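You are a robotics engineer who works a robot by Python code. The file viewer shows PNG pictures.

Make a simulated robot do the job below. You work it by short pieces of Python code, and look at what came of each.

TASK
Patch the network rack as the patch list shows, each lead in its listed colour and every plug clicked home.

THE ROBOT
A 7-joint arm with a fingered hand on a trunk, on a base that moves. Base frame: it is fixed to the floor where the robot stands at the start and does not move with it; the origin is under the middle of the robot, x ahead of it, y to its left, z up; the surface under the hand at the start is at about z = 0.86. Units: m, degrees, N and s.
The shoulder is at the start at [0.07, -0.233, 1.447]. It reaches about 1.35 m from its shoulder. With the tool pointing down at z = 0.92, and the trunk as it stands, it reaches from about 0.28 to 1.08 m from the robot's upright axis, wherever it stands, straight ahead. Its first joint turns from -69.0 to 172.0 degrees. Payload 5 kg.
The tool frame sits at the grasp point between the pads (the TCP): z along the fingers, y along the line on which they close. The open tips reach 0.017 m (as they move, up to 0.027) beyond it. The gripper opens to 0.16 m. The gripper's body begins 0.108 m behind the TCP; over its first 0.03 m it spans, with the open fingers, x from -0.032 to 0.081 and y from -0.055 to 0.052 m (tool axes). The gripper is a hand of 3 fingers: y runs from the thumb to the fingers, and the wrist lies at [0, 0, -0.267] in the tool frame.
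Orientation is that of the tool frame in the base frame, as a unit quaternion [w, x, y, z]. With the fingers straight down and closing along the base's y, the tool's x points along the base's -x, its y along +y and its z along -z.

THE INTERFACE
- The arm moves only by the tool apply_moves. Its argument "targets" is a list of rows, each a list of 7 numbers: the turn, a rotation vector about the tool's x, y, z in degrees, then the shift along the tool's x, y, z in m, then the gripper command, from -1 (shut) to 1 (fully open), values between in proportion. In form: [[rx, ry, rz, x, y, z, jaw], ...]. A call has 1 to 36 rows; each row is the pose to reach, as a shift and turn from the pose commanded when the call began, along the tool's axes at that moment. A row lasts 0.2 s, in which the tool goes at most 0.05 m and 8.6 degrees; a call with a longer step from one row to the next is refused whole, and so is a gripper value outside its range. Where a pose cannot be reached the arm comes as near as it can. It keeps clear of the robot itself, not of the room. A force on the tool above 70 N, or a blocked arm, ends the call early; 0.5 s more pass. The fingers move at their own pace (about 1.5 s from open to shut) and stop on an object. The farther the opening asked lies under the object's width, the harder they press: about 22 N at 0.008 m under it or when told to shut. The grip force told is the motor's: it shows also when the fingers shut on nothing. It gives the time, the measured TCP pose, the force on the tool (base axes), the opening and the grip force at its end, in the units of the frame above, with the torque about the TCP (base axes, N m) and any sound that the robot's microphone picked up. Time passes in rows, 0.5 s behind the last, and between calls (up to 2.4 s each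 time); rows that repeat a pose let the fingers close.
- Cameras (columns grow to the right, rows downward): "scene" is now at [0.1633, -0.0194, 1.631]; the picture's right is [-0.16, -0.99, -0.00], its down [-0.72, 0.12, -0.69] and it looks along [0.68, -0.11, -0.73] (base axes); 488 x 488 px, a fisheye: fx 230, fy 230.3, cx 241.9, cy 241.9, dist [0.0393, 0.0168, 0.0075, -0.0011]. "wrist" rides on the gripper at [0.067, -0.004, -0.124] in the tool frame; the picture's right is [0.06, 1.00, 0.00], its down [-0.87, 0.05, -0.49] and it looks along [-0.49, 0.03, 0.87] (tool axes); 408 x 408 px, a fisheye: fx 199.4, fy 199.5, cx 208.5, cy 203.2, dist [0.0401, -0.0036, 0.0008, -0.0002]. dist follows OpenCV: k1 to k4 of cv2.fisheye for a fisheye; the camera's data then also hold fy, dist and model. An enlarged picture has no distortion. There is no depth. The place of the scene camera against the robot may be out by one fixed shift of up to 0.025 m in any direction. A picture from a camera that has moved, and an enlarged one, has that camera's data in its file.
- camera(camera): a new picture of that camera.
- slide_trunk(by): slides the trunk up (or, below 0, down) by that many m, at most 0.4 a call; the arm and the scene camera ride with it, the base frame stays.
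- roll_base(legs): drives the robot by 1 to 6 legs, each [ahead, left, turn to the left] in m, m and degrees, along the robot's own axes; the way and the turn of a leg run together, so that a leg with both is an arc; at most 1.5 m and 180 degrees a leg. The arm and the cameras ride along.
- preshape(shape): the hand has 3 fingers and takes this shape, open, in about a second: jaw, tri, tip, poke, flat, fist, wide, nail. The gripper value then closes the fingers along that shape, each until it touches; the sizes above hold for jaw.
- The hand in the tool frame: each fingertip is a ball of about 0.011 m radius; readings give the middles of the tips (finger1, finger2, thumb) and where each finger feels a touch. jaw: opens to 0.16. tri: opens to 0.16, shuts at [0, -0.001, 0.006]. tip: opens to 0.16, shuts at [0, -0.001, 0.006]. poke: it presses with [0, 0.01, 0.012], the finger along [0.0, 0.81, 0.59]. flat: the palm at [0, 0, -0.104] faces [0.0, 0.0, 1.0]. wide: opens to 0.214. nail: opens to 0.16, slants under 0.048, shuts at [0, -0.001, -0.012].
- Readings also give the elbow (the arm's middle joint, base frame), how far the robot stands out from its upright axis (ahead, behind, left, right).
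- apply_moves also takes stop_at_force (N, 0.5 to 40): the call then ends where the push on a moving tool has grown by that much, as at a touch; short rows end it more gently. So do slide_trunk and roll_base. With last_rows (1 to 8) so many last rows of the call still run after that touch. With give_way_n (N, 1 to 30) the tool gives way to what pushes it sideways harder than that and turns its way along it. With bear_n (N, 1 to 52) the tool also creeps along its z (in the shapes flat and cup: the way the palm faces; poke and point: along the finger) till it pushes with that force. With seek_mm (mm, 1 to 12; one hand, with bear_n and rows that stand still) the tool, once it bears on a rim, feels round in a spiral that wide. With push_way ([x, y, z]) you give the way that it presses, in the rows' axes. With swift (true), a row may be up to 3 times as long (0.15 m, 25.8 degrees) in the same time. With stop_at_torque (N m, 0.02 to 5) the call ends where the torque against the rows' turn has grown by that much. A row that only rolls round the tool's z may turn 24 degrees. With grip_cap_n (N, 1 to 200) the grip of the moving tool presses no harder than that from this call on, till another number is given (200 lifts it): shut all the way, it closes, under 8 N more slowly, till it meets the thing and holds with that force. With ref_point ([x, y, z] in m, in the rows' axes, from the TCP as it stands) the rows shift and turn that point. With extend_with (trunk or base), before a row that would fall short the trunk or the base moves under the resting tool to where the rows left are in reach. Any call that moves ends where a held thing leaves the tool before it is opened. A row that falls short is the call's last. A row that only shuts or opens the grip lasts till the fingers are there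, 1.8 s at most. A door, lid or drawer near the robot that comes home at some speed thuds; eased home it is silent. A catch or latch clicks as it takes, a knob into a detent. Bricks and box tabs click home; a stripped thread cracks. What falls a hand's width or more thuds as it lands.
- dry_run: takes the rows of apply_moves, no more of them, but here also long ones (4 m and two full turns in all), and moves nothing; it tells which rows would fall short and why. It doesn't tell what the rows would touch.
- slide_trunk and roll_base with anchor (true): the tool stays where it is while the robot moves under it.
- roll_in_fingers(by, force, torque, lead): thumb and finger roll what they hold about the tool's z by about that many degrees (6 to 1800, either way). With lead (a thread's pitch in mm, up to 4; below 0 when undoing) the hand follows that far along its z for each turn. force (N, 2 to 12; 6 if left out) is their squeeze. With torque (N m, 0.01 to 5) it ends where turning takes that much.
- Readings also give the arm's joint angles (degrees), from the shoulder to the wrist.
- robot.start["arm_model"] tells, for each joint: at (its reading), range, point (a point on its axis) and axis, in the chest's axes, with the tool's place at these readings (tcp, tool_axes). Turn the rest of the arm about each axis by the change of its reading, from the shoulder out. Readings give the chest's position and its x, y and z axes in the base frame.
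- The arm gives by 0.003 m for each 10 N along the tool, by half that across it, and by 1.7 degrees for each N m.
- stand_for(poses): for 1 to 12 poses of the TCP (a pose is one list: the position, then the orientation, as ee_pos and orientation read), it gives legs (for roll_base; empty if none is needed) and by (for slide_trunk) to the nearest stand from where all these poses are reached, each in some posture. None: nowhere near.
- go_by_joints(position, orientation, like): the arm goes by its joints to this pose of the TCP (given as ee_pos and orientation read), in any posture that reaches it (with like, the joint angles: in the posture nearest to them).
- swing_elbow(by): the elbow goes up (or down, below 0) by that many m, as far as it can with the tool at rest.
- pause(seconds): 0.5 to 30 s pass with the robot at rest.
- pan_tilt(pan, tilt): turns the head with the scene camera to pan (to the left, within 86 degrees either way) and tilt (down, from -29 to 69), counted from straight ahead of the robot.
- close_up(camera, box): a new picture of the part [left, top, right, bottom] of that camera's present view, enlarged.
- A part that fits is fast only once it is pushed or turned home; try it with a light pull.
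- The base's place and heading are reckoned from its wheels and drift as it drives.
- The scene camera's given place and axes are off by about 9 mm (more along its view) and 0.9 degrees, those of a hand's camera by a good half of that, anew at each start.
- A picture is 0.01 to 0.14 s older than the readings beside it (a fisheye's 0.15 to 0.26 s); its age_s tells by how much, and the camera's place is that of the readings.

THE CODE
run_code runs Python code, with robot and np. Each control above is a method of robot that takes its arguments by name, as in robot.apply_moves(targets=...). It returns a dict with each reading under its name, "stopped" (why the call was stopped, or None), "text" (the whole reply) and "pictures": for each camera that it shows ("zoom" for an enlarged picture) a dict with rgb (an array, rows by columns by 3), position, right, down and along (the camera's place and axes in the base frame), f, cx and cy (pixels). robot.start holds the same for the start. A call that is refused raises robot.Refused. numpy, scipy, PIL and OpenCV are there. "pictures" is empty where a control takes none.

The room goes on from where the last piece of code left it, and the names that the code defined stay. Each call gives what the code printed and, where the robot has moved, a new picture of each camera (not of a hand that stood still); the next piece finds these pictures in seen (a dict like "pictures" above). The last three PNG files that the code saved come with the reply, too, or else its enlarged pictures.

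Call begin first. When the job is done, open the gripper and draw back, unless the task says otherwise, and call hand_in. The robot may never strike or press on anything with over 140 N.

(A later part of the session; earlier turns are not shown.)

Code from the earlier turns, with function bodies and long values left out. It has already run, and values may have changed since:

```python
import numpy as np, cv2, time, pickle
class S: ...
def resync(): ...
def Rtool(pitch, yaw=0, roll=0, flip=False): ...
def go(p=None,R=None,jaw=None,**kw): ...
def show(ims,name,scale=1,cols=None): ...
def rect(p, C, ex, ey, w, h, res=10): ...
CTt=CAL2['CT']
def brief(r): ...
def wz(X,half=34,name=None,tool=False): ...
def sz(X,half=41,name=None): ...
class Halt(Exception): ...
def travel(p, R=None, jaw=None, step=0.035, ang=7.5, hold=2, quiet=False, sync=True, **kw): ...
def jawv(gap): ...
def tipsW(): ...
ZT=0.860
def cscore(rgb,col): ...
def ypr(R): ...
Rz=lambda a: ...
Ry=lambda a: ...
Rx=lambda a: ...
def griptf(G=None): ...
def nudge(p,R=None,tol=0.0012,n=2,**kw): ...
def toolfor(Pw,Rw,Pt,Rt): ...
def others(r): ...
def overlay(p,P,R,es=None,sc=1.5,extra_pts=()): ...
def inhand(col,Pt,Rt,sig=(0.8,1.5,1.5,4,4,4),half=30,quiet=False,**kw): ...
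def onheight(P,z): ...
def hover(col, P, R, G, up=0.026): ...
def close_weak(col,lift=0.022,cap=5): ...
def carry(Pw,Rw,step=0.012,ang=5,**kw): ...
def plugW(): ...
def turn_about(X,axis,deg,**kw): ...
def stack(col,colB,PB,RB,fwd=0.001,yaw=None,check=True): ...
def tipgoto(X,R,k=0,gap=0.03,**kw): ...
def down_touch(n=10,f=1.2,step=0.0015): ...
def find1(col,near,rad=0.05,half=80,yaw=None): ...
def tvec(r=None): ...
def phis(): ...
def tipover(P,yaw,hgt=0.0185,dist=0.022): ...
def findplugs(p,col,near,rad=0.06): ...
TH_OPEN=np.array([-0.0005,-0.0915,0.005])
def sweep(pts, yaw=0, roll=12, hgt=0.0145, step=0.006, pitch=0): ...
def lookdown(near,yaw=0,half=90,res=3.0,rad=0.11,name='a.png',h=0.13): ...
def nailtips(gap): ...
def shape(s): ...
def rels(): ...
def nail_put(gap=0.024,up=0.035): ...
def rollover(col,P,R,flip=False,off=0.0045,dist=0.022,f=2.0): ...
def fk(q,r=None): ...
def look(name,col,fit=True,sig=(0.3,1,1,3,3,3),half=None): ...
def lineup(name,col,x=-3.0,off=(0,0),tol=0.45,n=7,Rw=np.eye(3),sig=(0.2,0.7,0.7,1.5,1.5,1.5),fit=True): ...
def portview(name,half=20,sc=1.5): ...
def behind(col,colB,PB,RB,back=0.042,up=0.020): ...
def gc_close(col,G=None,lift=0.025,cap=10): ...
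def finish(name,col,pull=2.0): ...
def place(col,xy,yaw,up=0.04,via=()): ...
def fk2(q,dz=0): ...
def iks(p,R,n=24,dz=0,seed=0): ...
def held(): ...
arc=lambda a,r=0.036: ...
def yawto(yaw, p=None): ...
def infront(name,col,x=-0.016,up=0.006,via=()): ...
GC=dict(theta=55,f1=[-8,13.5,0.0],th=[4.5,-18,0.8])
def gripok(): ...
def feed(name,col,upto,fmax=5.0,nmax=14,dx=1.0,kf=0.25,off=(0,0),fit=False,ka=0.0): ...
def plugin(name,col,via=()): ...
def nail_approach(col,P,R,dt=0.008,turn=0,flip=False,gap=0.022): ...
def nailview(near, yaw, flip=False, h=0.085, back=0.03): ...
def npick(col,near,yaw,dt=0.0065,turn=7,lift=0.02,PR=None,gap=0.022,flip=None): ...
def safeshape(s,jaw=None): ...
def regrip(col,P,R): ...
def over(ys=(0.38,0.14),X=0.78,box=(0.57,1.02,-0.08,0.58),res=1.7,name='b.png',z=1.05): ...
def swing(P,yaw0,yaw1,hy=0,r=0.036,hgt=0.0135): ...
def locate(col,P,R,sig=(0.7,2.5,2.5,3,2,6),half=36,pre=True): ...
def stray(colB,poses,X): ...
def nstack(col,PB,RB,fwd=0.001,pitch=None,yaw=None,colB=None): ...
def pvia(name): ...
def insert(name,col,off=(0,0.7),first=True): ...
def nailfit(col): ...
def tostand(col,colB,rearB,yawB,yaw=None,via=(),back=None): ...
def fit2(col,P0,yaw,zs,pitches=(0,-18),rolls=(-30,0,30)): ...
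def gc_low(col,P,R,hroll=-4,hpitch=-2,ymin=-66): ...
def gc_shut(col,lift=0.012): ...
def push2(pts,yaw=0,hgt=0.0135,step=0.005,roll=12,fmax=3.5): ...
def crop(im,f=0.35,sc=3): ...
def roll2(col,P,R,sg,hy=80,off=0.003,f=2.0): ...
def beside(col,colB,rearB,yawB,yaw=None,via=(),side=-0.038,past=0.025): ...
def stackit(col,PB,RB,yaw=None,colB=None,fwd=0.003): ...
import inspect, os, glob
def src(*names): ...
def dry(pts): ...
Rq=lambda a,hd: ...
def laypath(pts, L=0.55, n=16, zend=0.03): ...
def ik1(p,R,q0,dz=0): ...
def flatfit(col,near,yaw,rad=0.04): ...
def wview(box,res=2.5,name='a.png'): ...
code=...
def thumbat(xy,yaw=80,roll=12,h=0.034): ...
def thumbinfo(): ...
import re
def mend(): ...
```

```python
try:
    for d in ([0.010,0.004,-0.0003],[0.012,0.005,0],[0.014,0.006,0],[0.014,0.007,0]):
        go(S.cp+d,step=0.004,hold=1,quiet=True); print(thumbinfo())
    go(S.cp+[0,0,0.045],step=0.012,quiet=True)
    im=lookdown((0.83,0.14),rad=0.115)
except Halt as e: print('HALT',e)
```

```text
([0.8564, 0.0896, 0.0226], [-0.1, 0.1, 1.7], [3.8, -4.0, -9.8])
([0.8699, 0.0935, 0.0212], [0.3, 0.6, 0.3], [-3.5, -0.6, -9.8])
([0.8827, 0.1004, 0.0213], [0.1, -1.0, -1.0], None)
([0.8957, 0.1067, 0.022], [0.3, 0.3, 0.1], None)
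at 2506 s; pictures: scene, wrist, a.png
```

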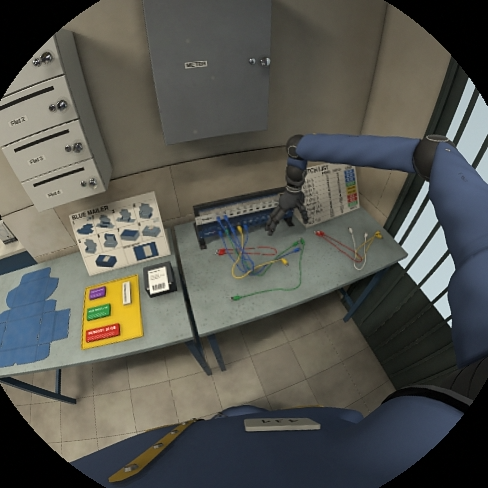

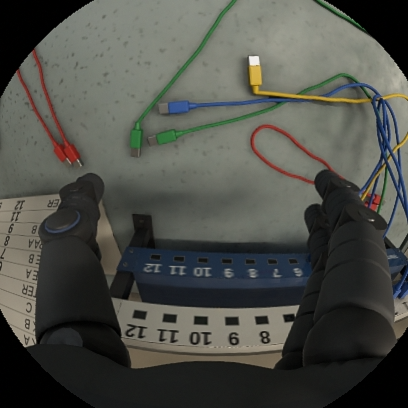

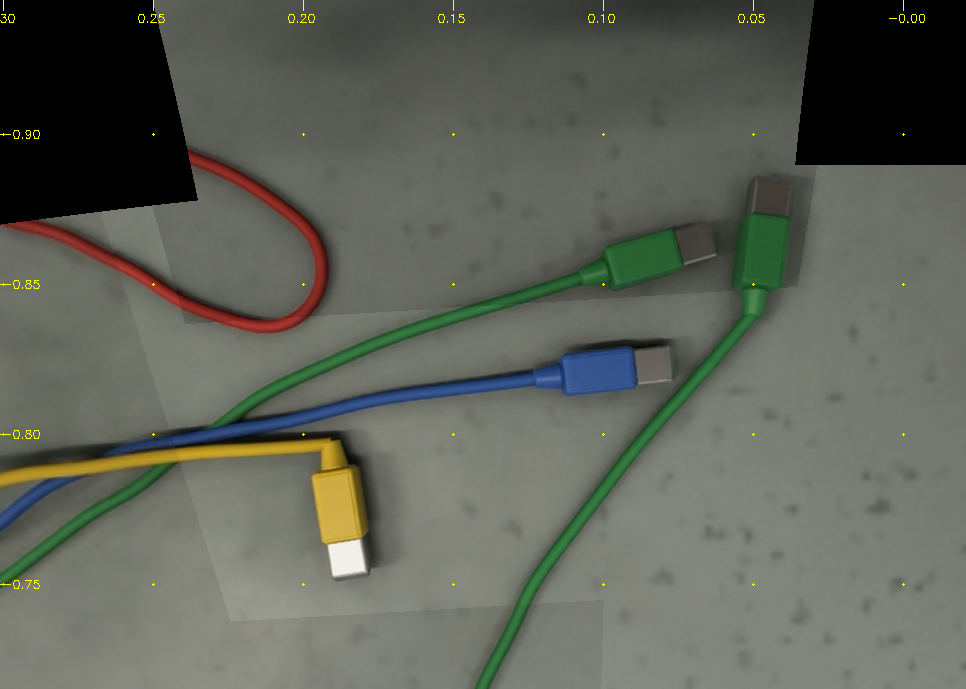

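```python
try:
    push2([(0.835,0.113),(0.845,0.102),(0.858,0.094),(0.888,0.102)],yaw=80,hgt=0.0145)
    im=lookdown((0.83,0.14),rad=0.115)
except Halt as e: print('HALT',e)
```

```text
push [-0.8 -0.5  0. ] [0.8868 0.1005 0.878 ] [ 0.3 -0.1  0.1] None
at 2522 s; pictures: scene, wrist, a.png
```

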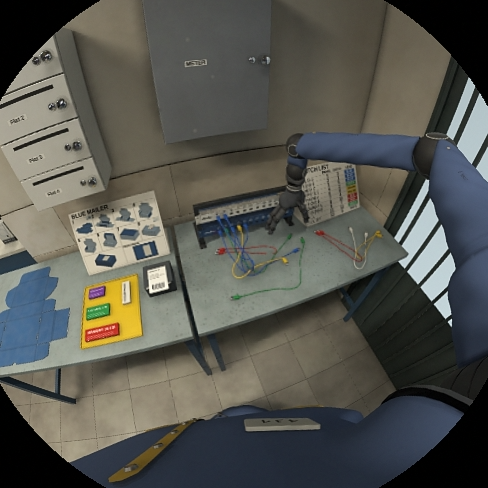

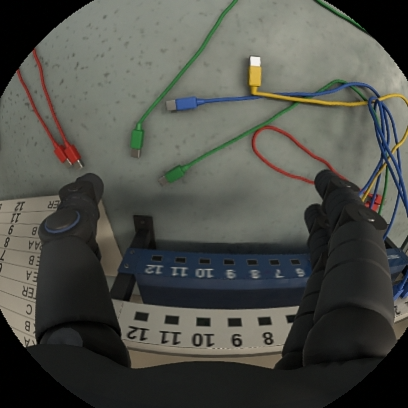

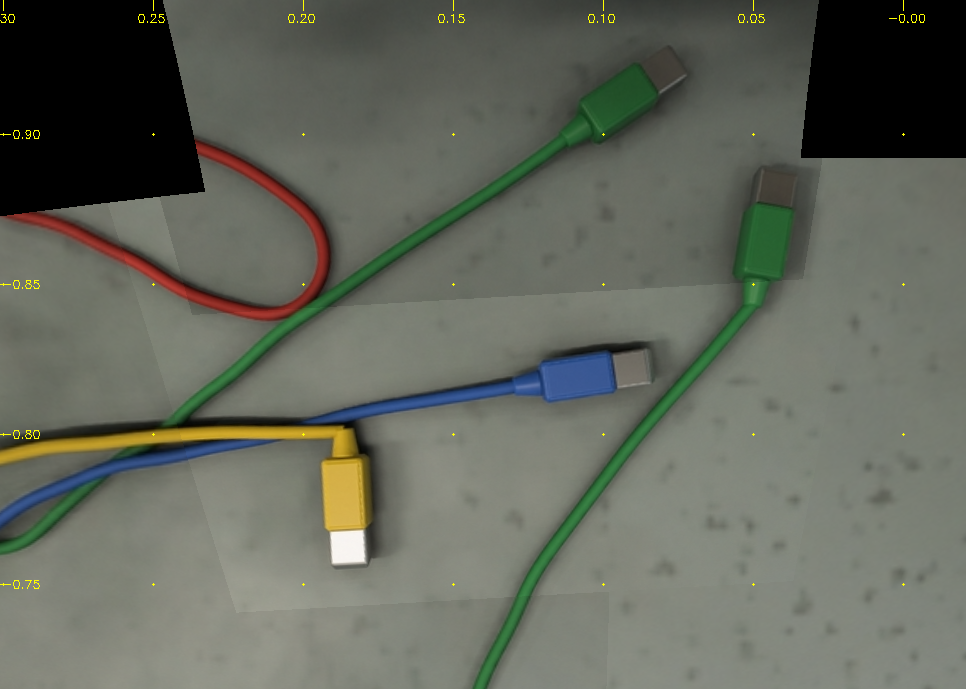

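```python
code='''
def cableline(col,near,rad=0.03,half=70,zc=0.0026):
    z=wz([near[0],near[1],ZT+zc],half); res=4.0
    im,ok=rect(z,[near[0],near[1],ZT+zc],[0,-1,0],[-1,0,0],rad*2000,rad*2000,res)
    m=((cscore(im,col)>0.5)&ok); ys,xs=np.nonzero(m); H,W_=m.shape
    X=np.c_[near[0]-(ys-H//2)/res/1000,near[1]-(xs-W_//2)/res/1000]; X=X[np.linalg.norm(X-np.array(near[:2]),axis=1)<rad]
    k=np.ones(len(X),bool)
    for it in range(4):
        c=X[k].mean(0); d=np.linalg.eigh(np.cov(X[k].T))[1][:,1]; e=(X-c)@[-d[1],d[0]]; k=np.abs(e)<0.005
    print(' cable at',np.round(c,4),'heading %.0f'%np.degrees(np.arctan2(d[1],d[0])),'width %.1f'%(e[k].std()*12**.5*1000),'part %.2f'%k.mean()); return c,d,im
def crossx(P,yaw,c,d):
    u=Rz(yaw)[:2,0]; return np.linalg.solve(np.c_[u,-d],c-np.array(P[:2]))[0]
'''
open('h66.py','w').write(code); exec(code)
try:
    ims=npick('blue',(0.819,0.109),-83,flip=False)
    carry(np.array([0.795,0.122,ZT+0.03]),Rz(-88),step=0.008); im=nailfit('blue')
    c_,d_,im2=cableline('green',(0.765,0.115)); show([ims[-1],im,im2],'a.png',0.9,3)
except Halt as e: print('HALT',e)
```

```text
plug [0.8164 0.1209 0.8661] ypr [-81.5  -0.   -1. ] q [0.64 0.53]
plug [0.8167 0.1216 0.867 ] ypr [-81.2   1.8  -0.4] q 0.60
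 down True F [-0.3  0.9  3.9] [11.8 11.4 12.9]
 lifted p=[0.8175 0.1149 0.8774] F=[-0.2  0.4 -0.3] M=[-0.03  0.01  0.01] gap=0.0070 g=9.9 elbY=-0.05 stop=None [[-0.1, -8.7, 2.4], [1.2, -8.6, -0.2], [-1.9, 9.7, 2.6]]
plug W [0.8157 0.1221 0.8854] ypr [-81.4   1.2  -3.4] q 0.57 n 119 
 tips in plug [[-9.5, 10.6, 4.0], [20.7, 15.4, 5.5], [9.5, -17.2, 5.3]]
 in hand [-87.1   1.    2.1] q [0.51 0.5 ] [[-9.5, 11.1, 2.8], [20.2, 15.7, 3.5], [8.5, -16.0, 4.5]]
 cable at [0.7616 0.121 ] heading 148 width 5.2 part 1.00
at 2549 s; pictures: scene, wrist, a.png
```

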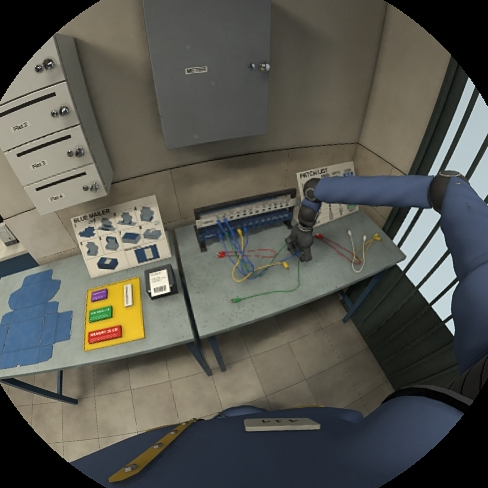

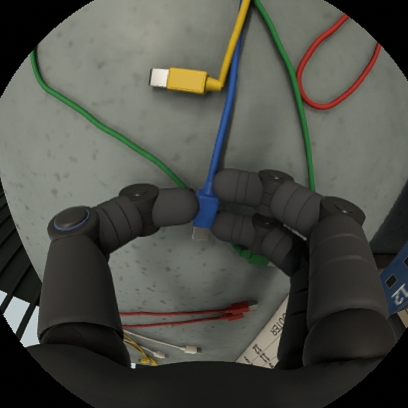

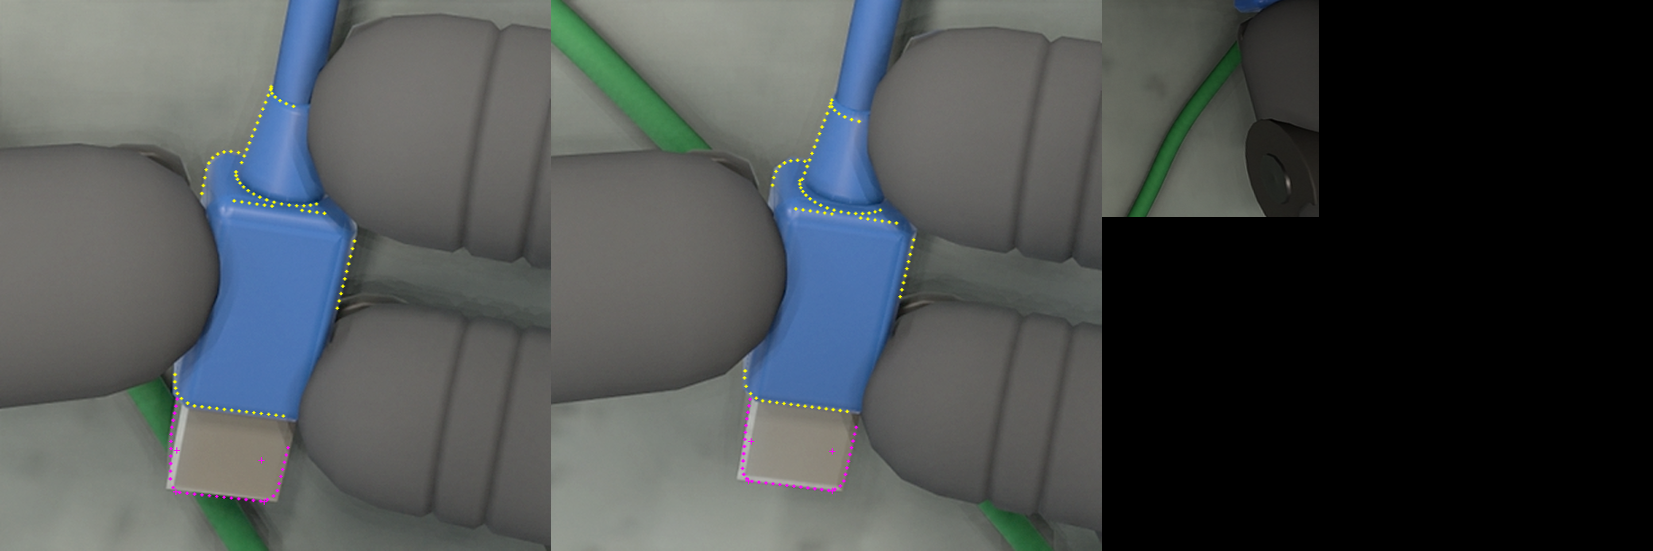

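```python
code='''
def restput(col,xy,yaw,pitch=6,h=0.012):
    Rw=Rz(yaw)@Ry(pitch); top=np.array([xy[0],xy[1],ZT+h])
    carry(top+[0,0,0.012],Rw,step=0.008)
    p,R=toolfor(top+[0,0,0.005],Rw,S.Pt,S.Rt); resync(); go(p,R,step=0.008,ang=3,hold=2,quiet=True)
    d=p-S.p; d[2]=0; go(S.cp+0.7*d+[0,0,-0.002],hold=2,quiet=True)
    ok=down_touch(7,1.0,0.001); dz=(plugW()[0]-top)*1000; print(' down',ok,'F',np.round(S.F,1),'plug',np.round(dz,1),np.round((tipsW()[:,2]-ZT)*1000,1))
    a=wz(S.Pt+S.Rt@[0.01,0,0],50,tool=True)
    go(jaw=jawv(0.022),hold=3,quiet=True); b=wz(S.Pt+S.Rt@[0.01,0,0],50,tool=True)
    go(S.cp+[0,0,0.03],step=0.008,hold=2,quiet=True)
    P1,R1,im=locate(col,top,Rw,sig=(1.0,2.5,2.5,4,3,6),pre=False); P1,R1,im=locate(col,P1,R1,sig=(1.0,2,2,4,3,5),pre=False); print(' on rest',np.round((P1-top)*1000,1))
    return P1,R1,[a['rgb'],b['rgb'],im]
'''
open('h67.py','w').write(code); exec(code)
try:
    P,R,ims=restput('blue',(0.782,0.116),-92); show(ims,'a.png',1.1,3)
except Halt as e: print('HALT',e)
```

```text
down True F [-0.7 -0.1  3. ] plug [-0.5 -0.3 -0.4] [15.4 13.6 15.1]
plug [0.7888 0.1167 0.8722] ypr [-92.5   4.6   0.8] q 0.43
plug [0.7889 0.1168 0.8719] ypr [-92.2   1.9  -0.5] q 0.59
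 on rest [ 6.9  0.8 -0.1]
at 2562 s; pictures: scene, wrist, a.png
```

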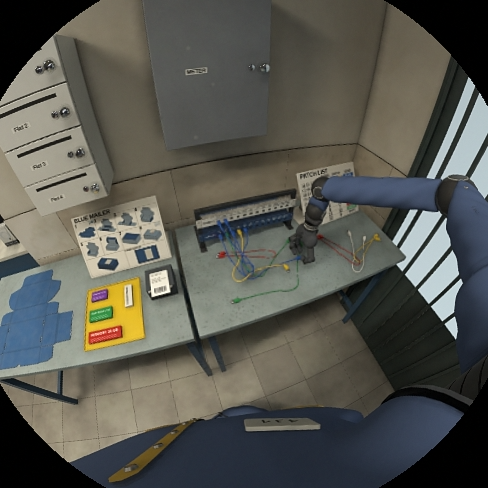

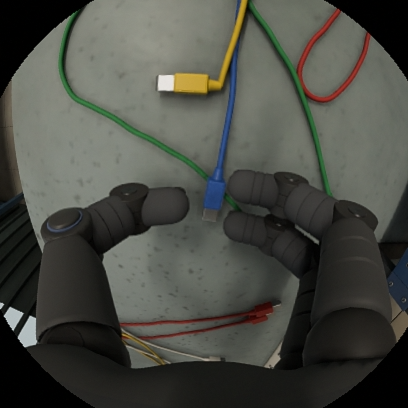

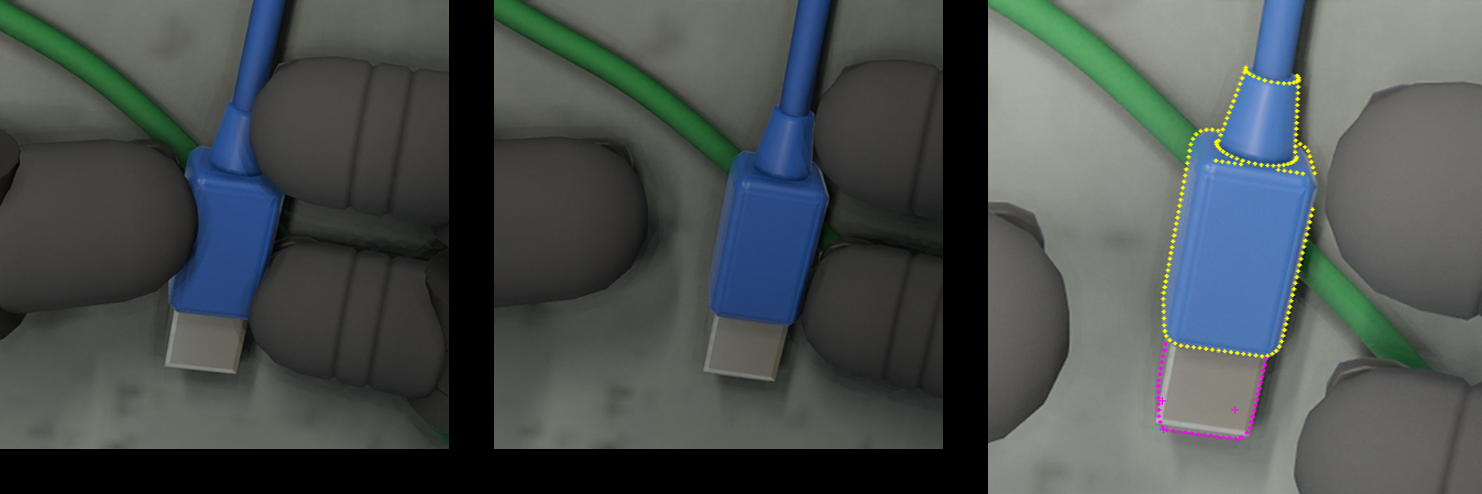

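```python
try:
    z1=wz(P+R@[0.013,0,0],36)
    safeshape('tip',jawv(0.05)); yaw=ypr(R)[0]
    travel(S.p,Rtool(0,yaw=-50),quiet=True,hold=0)
    gp,gR,gap=griptf(GC); Rl=Rz(yaw)
    travel(P+Rz(-60)@gp+[0,0,0.08],Rz(-60)@gR,jaw=jawv(0.04),quiet=True,hold=0)
    travel(P+Rl@gp+[0,0,0.05],Rl@gR,quiet=True,hold=0); travel(P+Rl@gp+[0,0,0.03],Rl@gR,quiet=True); print(S.r['joint angles'],S.elbow)
    z2=wz(P+R@[0.013,0,0],40)
    P2,R2=fit2('blue',P,yaw,[z1,z2],pitches=(0,6),rolls=(0,))
    show([overlay(z1,P2,R2,sc=1.3),overlay(z2,P2,R2,sc=1.3)],'a.png')
except Halt as e: print('HALT',e)
```

```text
[35.5, 40.2, -64.8, 100.4, -8.1, -106.3, 53.0] [ 0.3235 -0.0032  1.1603]
two views [0.789  0.116  0.8698] [-92.8  -0.4  -0.6] [0.59 0.6 ] apart 4 deg
at 2577 s; pictures: scene, wrist, a.png
```

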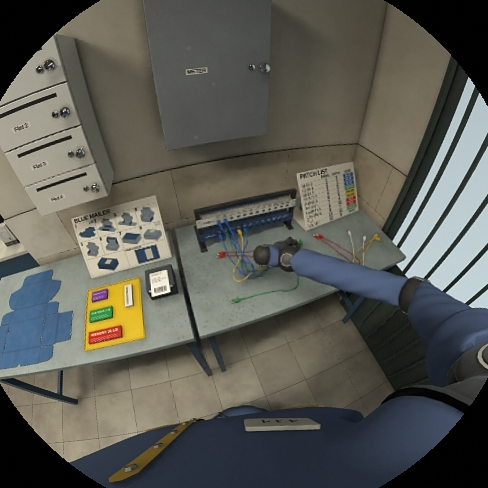

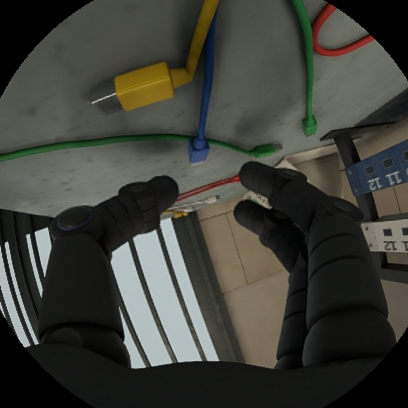

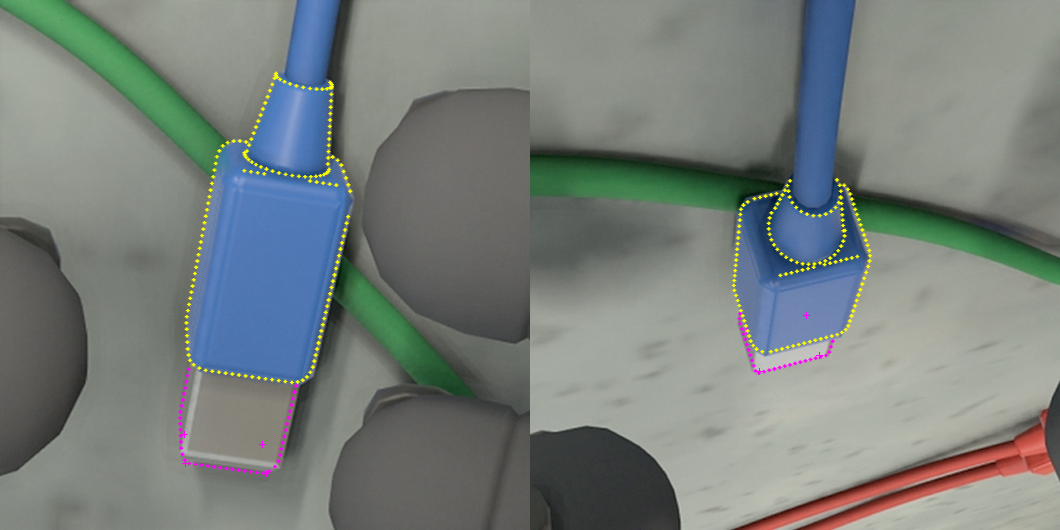

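```python
print('camera in plug frame',gp+gR@CTt)
try:
    P=P2.copy(); P[2]=ZT+0.0105; ims=gc_low('blue',P,R2,hroll=0,hpitch=0,ymin=-100); print(others(S.r),tvec()); show(ims,'a.png',1.2)
except Halt as e: print('HALT',e)
```

```text
camera in plug frame [-0.1345 -0.0294  0.0293]
[[-7.5, 20.1, 8.3], [5.6, -21.1, 5.3]] [-93.1  -1.5  -0.7] [0.2 0.  0.2] [16.9 14.8] q 0.56
[[-7.2, 19.0, 6.2], [5.9, -22.3, 4.5]] [-93.   -1.4   0.9] [-0.2  0.1  0.1] [16.2 14.2] q 0.54
[[-8.2, 17.7, 5.4], [4.6, -22.4, 4.3]] [-93.1  -1.6   0.9] [-0.3 -0.8  3.3] [15.7 14.4] q 0.54
[] [None, None, [0.0071, -0.0221, 0.0189]]
at 2581 s; pictures: scene, wrist, a.png
```

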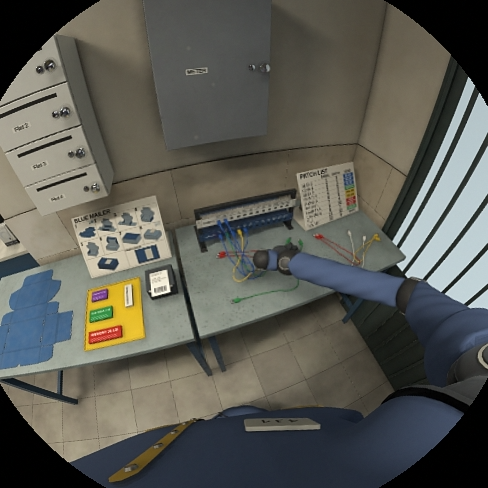

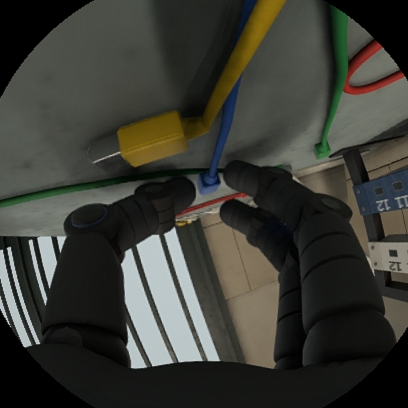

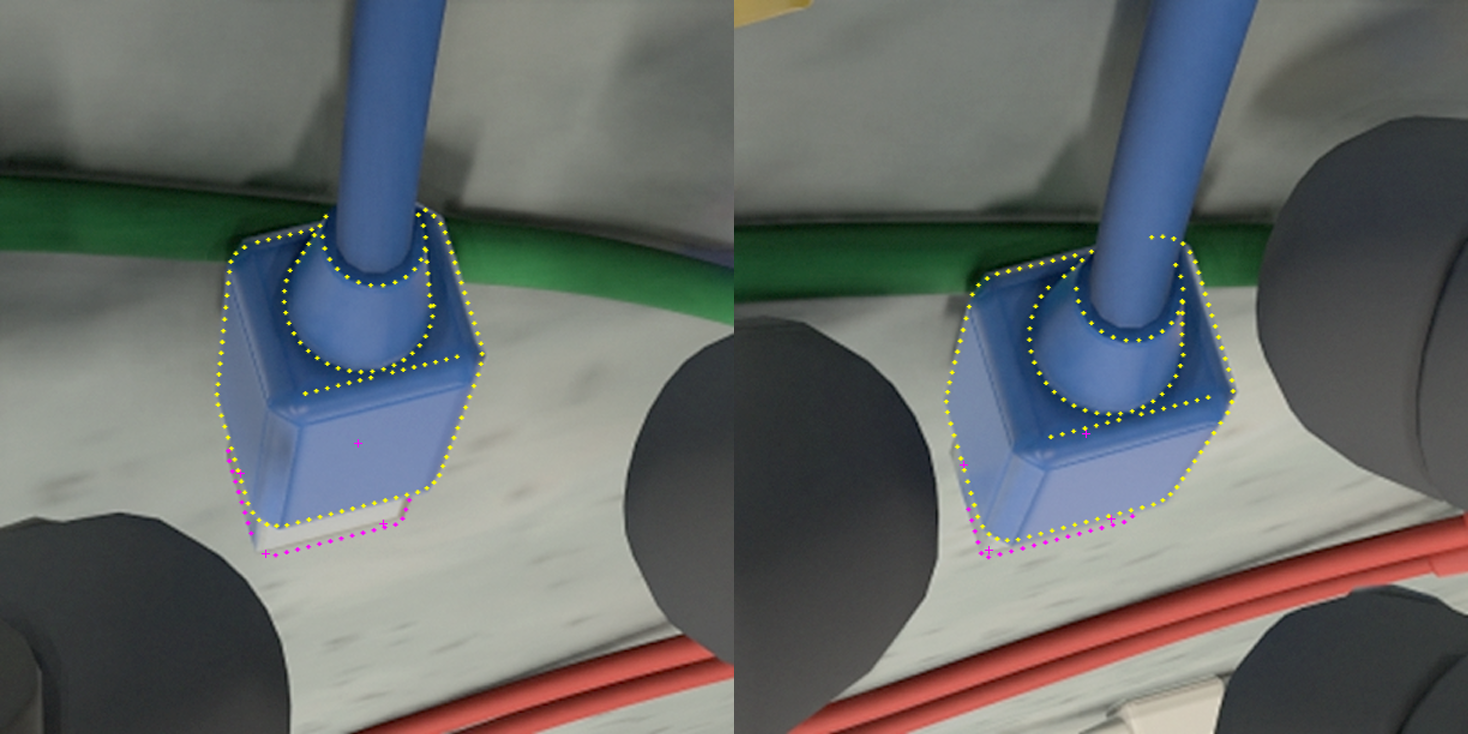

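```python
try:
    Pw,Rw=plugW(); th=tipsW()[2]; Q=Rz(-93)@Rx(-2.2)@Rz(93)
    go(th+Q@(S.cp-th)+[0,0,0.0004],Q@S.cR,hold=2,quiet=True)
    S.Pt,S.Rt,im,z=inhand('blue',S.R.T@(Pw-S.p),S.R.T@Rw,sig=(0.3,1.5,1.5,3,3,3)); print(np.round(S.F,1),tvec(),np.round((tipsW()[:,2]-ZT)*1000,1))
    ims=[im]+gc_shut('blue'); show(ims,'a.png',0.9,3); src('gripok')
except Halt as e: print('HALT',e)
```

```text
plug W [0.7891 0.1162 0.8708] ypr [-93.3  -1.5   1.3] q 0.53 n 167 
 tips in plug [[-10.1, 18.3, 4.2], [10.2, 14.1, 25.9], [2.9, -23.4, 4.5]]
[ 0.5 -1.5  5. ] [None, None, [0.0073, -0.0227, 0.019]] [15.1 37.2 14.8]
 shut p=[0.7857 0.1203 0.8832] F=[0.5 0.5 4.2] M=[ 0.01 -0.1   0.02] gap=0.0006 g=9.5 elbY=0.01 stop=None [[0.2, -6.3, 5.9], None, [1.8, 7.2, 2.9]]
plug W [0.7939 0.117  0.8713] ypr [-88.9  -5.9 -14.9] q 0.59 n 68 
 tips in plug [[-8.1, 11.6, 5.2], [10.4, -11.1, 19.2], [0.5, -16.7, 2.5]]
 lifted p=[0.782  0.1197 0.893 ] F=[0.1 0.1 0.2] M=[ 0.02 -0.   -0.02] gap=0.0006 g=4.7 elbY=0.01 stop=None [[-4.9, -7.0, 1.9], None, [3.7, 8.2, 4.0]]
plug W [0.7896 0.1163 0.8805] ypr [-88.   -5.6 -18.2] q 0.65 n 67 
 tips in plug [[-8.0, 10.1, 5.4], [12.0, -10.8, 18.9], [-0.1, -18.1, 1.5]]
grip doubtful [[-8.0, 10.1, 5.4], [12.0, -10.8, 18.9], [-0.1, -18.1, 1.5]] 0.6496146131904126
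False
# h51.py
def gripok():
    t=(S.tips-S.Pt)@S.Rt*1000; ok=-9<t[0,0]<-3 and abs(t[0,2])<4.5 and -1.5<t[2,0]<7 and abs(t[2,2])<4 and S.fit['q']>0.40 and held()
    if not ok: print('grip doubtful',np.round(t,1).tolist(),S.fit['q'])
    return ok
at 2585 s; pictures: scene, wrist, a.png
```

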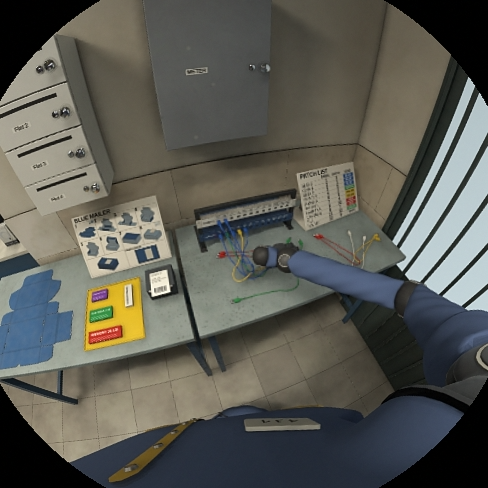

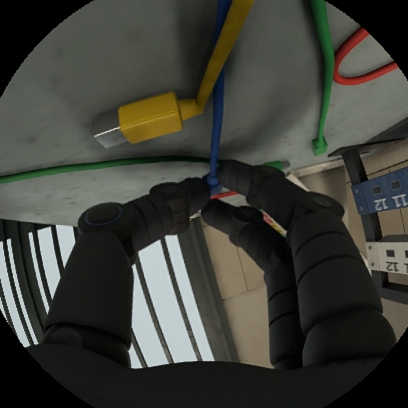

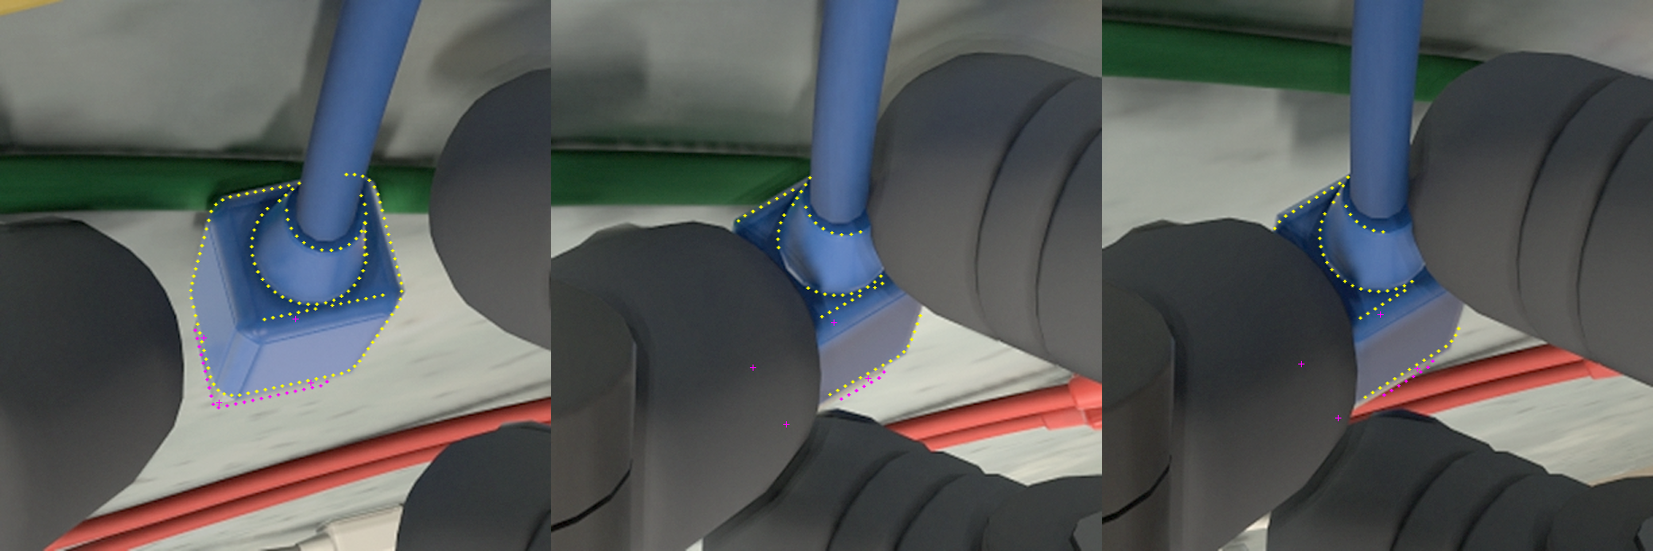

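```python
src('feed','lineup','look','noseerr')
try:
    carry(np.array([0.80,0.125,ZT+0.03]),Rz(-80),step=0.008)
    r=go(jaw=jawv(0.001),hold=3,grip_cap_n=15,quiet=True); print(brief(r),rels())
    S.Pt,S.Rt,im1,z=inhand('blue',S.Pt,S.Rt,sig=(0.5,2,2,5,5,5)); show([im1],'a.png',1.2)
except Halt as e: print('HALT',e)
```

```text
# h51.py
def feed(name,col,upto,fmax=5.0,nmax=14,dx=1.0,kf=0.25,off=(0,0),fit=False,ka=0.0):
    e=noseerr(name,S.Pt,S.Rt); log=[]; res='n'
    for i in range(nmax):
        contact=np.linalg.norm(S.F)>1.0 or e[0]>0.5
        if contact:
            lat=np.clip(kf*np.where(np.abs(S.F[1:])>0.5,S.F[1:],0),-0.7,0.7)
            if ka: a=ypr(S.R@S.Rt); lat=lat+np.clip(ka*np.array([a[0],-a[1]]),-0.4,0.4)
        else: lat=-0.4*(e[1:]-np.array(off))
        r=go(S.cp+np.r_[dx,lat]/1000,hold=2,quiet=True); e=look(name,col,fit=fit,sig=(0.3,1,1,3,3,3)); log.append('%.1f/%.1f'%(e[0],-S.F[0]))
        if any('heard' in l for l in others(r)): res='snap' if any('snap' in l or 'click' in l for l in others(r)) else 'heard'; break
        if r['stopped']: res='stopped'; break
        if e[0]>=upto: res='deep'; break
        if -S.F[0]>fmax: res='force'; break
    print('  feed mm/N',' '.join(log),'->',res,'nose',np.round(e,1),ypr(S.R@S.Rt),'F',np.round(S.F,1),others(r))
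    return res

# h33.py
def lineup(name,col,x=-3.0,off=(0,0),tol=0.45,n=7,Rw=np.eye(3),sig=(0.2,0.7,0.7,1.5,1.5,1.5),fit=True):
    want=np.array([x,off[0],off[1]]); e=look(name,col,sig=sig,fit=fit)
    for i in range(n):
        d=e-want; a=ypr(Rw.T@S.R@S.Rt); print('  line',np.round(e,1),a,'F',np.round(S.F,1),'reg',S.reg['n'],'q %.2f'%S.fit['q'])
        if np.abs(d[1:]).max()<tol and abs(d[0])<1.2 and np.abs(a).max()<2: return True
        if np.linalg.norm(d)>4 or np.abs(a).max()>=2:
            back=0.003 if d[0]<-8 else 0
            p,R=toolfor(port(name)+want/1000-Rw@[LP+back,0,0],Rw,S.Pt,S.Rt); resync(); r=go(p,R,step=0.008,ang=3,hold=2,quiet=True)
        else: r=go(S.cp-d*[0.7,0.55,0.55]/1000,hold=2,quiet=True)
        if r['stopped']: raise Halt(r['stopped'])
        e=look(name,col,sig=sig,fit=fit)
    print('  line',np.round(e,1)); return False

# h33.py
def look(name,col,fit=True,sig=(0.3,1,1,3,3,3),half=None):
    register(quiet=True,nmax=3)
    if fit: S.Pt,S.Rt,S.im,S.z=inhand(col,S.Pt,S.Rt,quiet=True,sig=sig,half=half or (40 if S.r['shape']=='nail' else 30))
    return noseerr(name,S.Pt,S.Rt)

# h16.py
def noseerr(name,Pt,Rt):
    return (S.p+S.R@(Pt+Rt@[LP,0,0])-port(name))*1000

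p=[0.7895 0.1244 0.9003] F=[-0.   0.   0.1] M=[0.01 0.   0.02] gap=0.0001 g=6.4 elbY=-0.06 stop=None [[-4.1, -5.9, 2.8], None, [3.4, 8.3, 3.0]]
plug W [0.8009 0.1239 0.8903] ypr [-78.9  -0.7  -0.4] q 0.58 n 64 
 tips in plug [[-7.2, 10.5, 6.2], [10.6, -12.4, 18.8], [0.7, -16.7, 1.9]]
at 2588 s; pictures: scene, wrist, a.png
```

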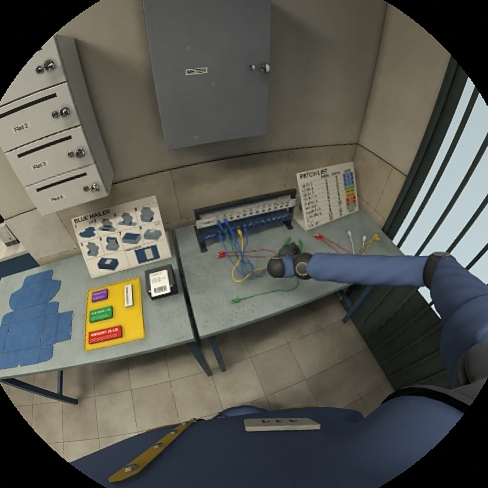

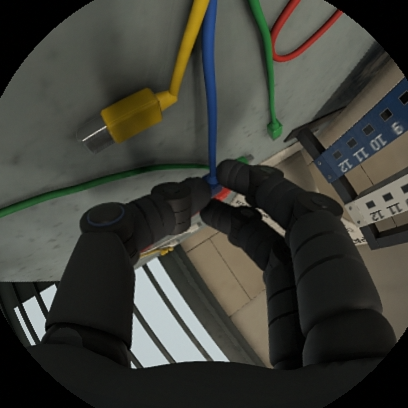

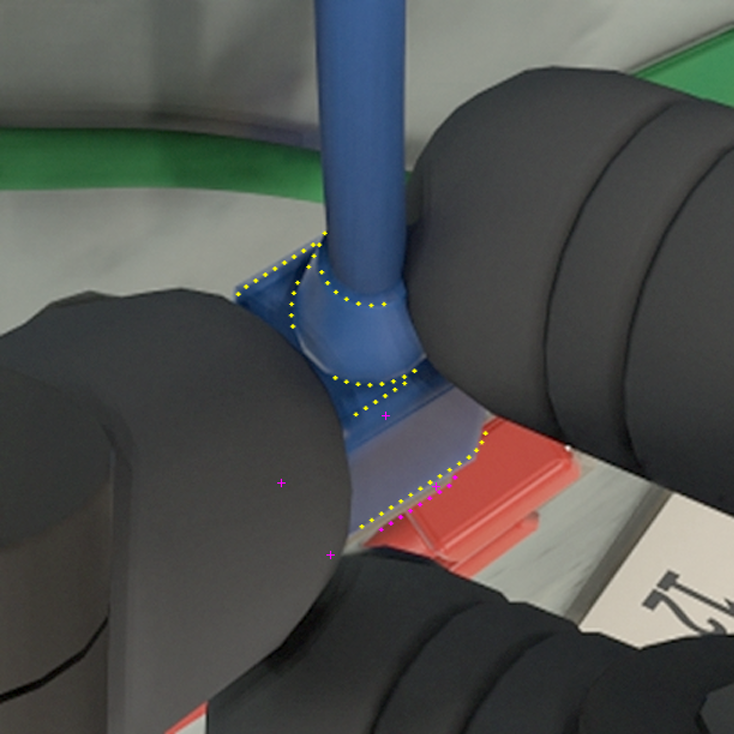

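```python
try:
    carry(np.array([0.84,0.135,ZT+0.034]),Rz(-70),step=0.008,hold=0); carry(np.array([0.878,0.128,ZT+0.034]),Rz(-60),step=0.008)
    S.Pt,S.Rt,im1,z=inhand('blue',S.Pt,S.Rt,sig=(0.5,2,2,5,5,5)); print(brief(S.r),rels())
    PB,RB,im2=locate('green',np.array([0.903,0.105,ZT+0.0062]),Rz(-57),sig=(0.7,3,3,3,2,4)); PB=onheight(PB,ZT+0.0062); print(PB)
    show([im1,im2,wz(PB,70)],'a.png',1.0,3)
except Halt as e: print('HALT',e)
```

```text
plug W [0.8796 0.1282 0.8934] ypr [-58.4   0.7   0.1] q 0.61 n 56 
 tips in plug [[-6.9, 9.2, 5.3], [10.5, -12.9, 18.7], [0.3, -16.7, 2.0]]
p=[0.8687 0.1248 0.9035] F=[-0.   0.4 -0.9] M=[ 0.   -0.04  0.  ] gap=0.0001 g=7.1 elbY=-0.08 stop=None [[-4.1, -3.8, 3.3], None, [2.6, 7.9, 3.5]]
plug [0.9004 0.109  0.8653] ypr [-56.6  -0.    0.5] q 0.43
[0.8989 0.1105 0.8662]
at 2591 s; pictures: scene, wrist, a.png
```

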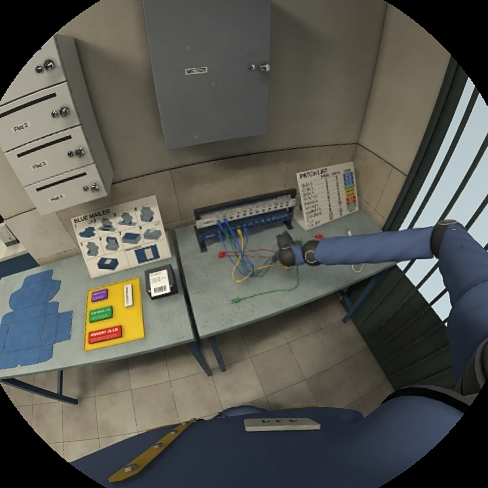

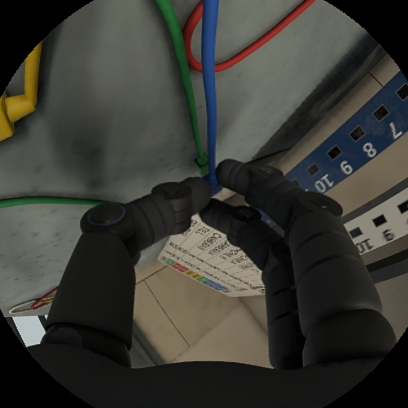

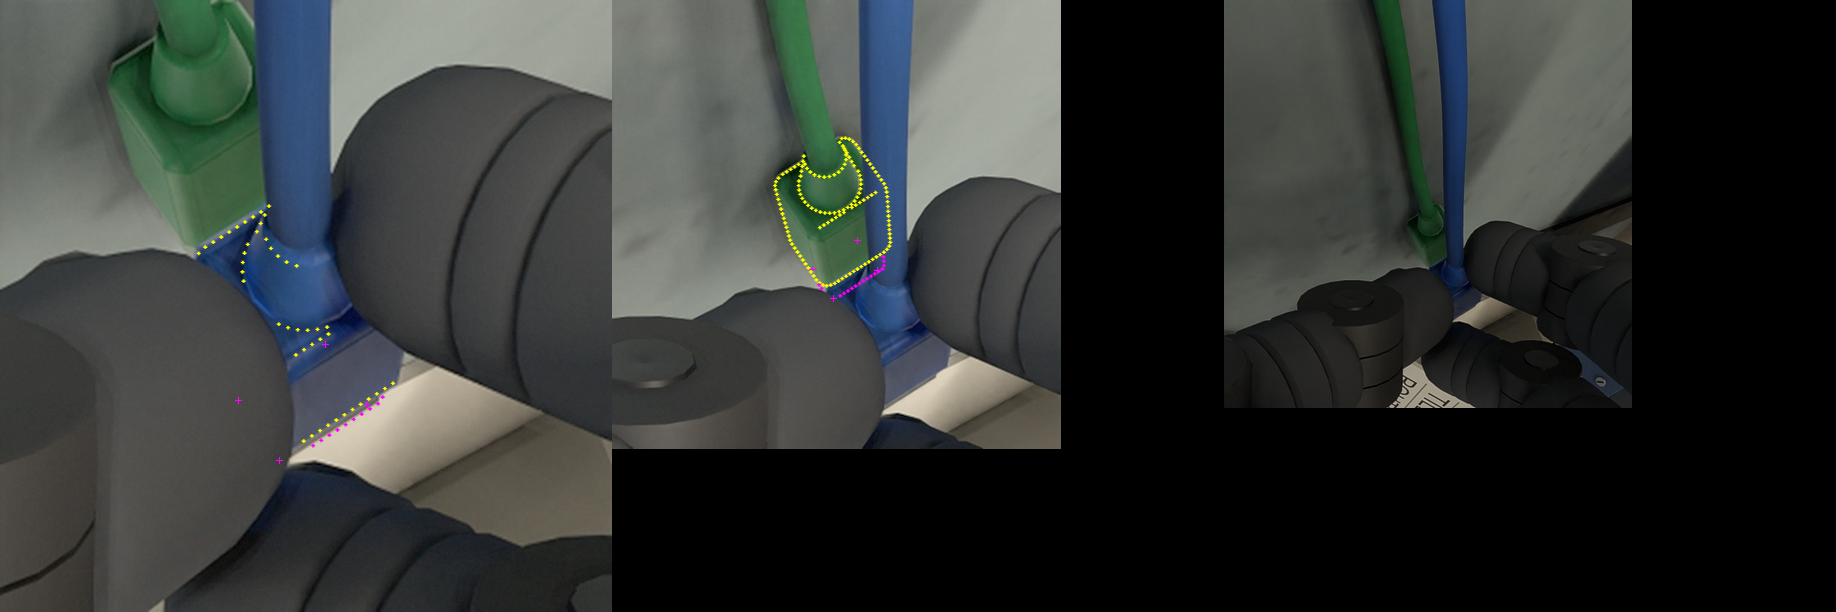

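```python
try:
    yB=ypr(RB)[0]
    carry(np.array([PB[0],PB[1],ZT+0.027]),Rz(yB),step=0.006)
    S.Pt,S.Rt,im1,z=inhand('blue',S.Pt,S.Rt,sig=(0.5,2,2,5,5,5))
    PB,RB,im2=locate('green',PB,Rz(yB),sig=(0.7,2,2,3,2,3)); PB=onheight(PB,ZT+0.0062); print(PB,'blue-green',np.round(Rz(yB).T@(plugW()[0]-PB)*1000,1))
    show([im1,im2],'a.png',1.2,3)
except Halt as e: print('HALT',e)
```

```text
plug W [0.898  0.1103 0.8866] ypr [-58.6  -0.8  -0.8] q 0.63 n 52 
 tips in plug [[-6.9, 8.6, 5.6], [11.4, -12.9, 18.6], [0.9, -16.8, 1.9]]
plug [0.899  0.1107 0.8663] ypr [-56.7   0.4  -0.4] q 0.53
[0.8991 0.1105 0.8662] blue-green [-0.4 -1.  20.4]
at 2593 s; pictures: scene, wrist
```

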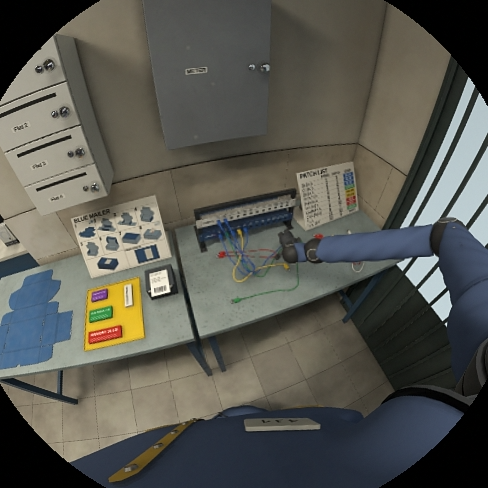

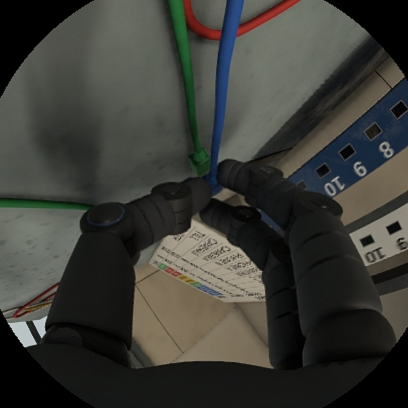

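```python
code='''
def deepen(col,extra=0.006,zc=0.018):
    Pw,Rw=plugW(); y=ypr(Rw)[0]; go(S.cp+[0,0,ZT+zc+0.003-Pw[2]],step=0.003,hold=2,quiet=True)
    ok=down_touch(6,0.9,0.001); S.Pt,S.Rt,im0,z=inhand(col,S.Pt,S.Rt,sig=(0.3,1,1,3,3,3)); print(' down',ok,np.round(S.F,1))
    if not ok: raise Halt('no stand felt')
    Pw,Rw=plugW(); gp,gR,gap=griptf(GC)
    go(jaw=jawv(gap+extra),hold=3,quiet=True)
    S.Pt,S.Rt,im1,z=inhand(col,S.R.T@(Pw-S.p),S.R.T@Rw,sig=(0.5,2,2,4,4,4)); Pw,Rw=plugW(); Rl=Rz(ypr(Rw)[0])
    resync(); go(Pw+Rl@gp+[0,0,0.0015],Rl@gR,step=0.002,ang=4,hold=2,quiet=True)
    S.Pt,S.Rt,im2,z=inhand(col,S.R.T@(Pw-S.p),S.R.T@Rw,sig=(0.5,2,2,4,4,4)); print(np.round(S.F,1),rels())
    return [im0,im1,im2]
'''
open('h68.py','w').write(code); exec(code)
try:
    go(S.cp+Rz(yB)@[0.0005,0.001,0],hold=1,quiet=True); ims=deepen('blue'); show(ims,'a.png',1.0,3)
except Halt as e: print('HALT',e)
```

```text
plug W [0.9004 0.1122 0.8784] ypr [-59.   -2.1  -1.2] q 0.62 n 51 
 tips in plug [[-7.0, 8.6, 5.5], [11.7, -13.0, 17.8], [0.9, -16.7, 1.4]]
 down True [0.2 0.4 1.3]
plug W [0.8991 0.1129 0.8728] ypr [-69.3  -8.7   5.1] q 0.31 n 170 
 tips in plug [[-6.4, 12.8, 13.4], [18.8, 3.9, 27.3], [6.7, -24.6, 1.9]]
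plug W [0.8998 0.1129 0.8741] ypr [-67.3  -9.1   1.7] q 0.36 n 150 
 tips in plug [[-4.4, 16.0, 2.9], [18.1, 8.5, 21.6], [5.7, -22.9, 0.7]]
[-0.1 -0.1  0.2] [None, None, None]
at 2600 s; pictures: scene, wrist, a.png
```

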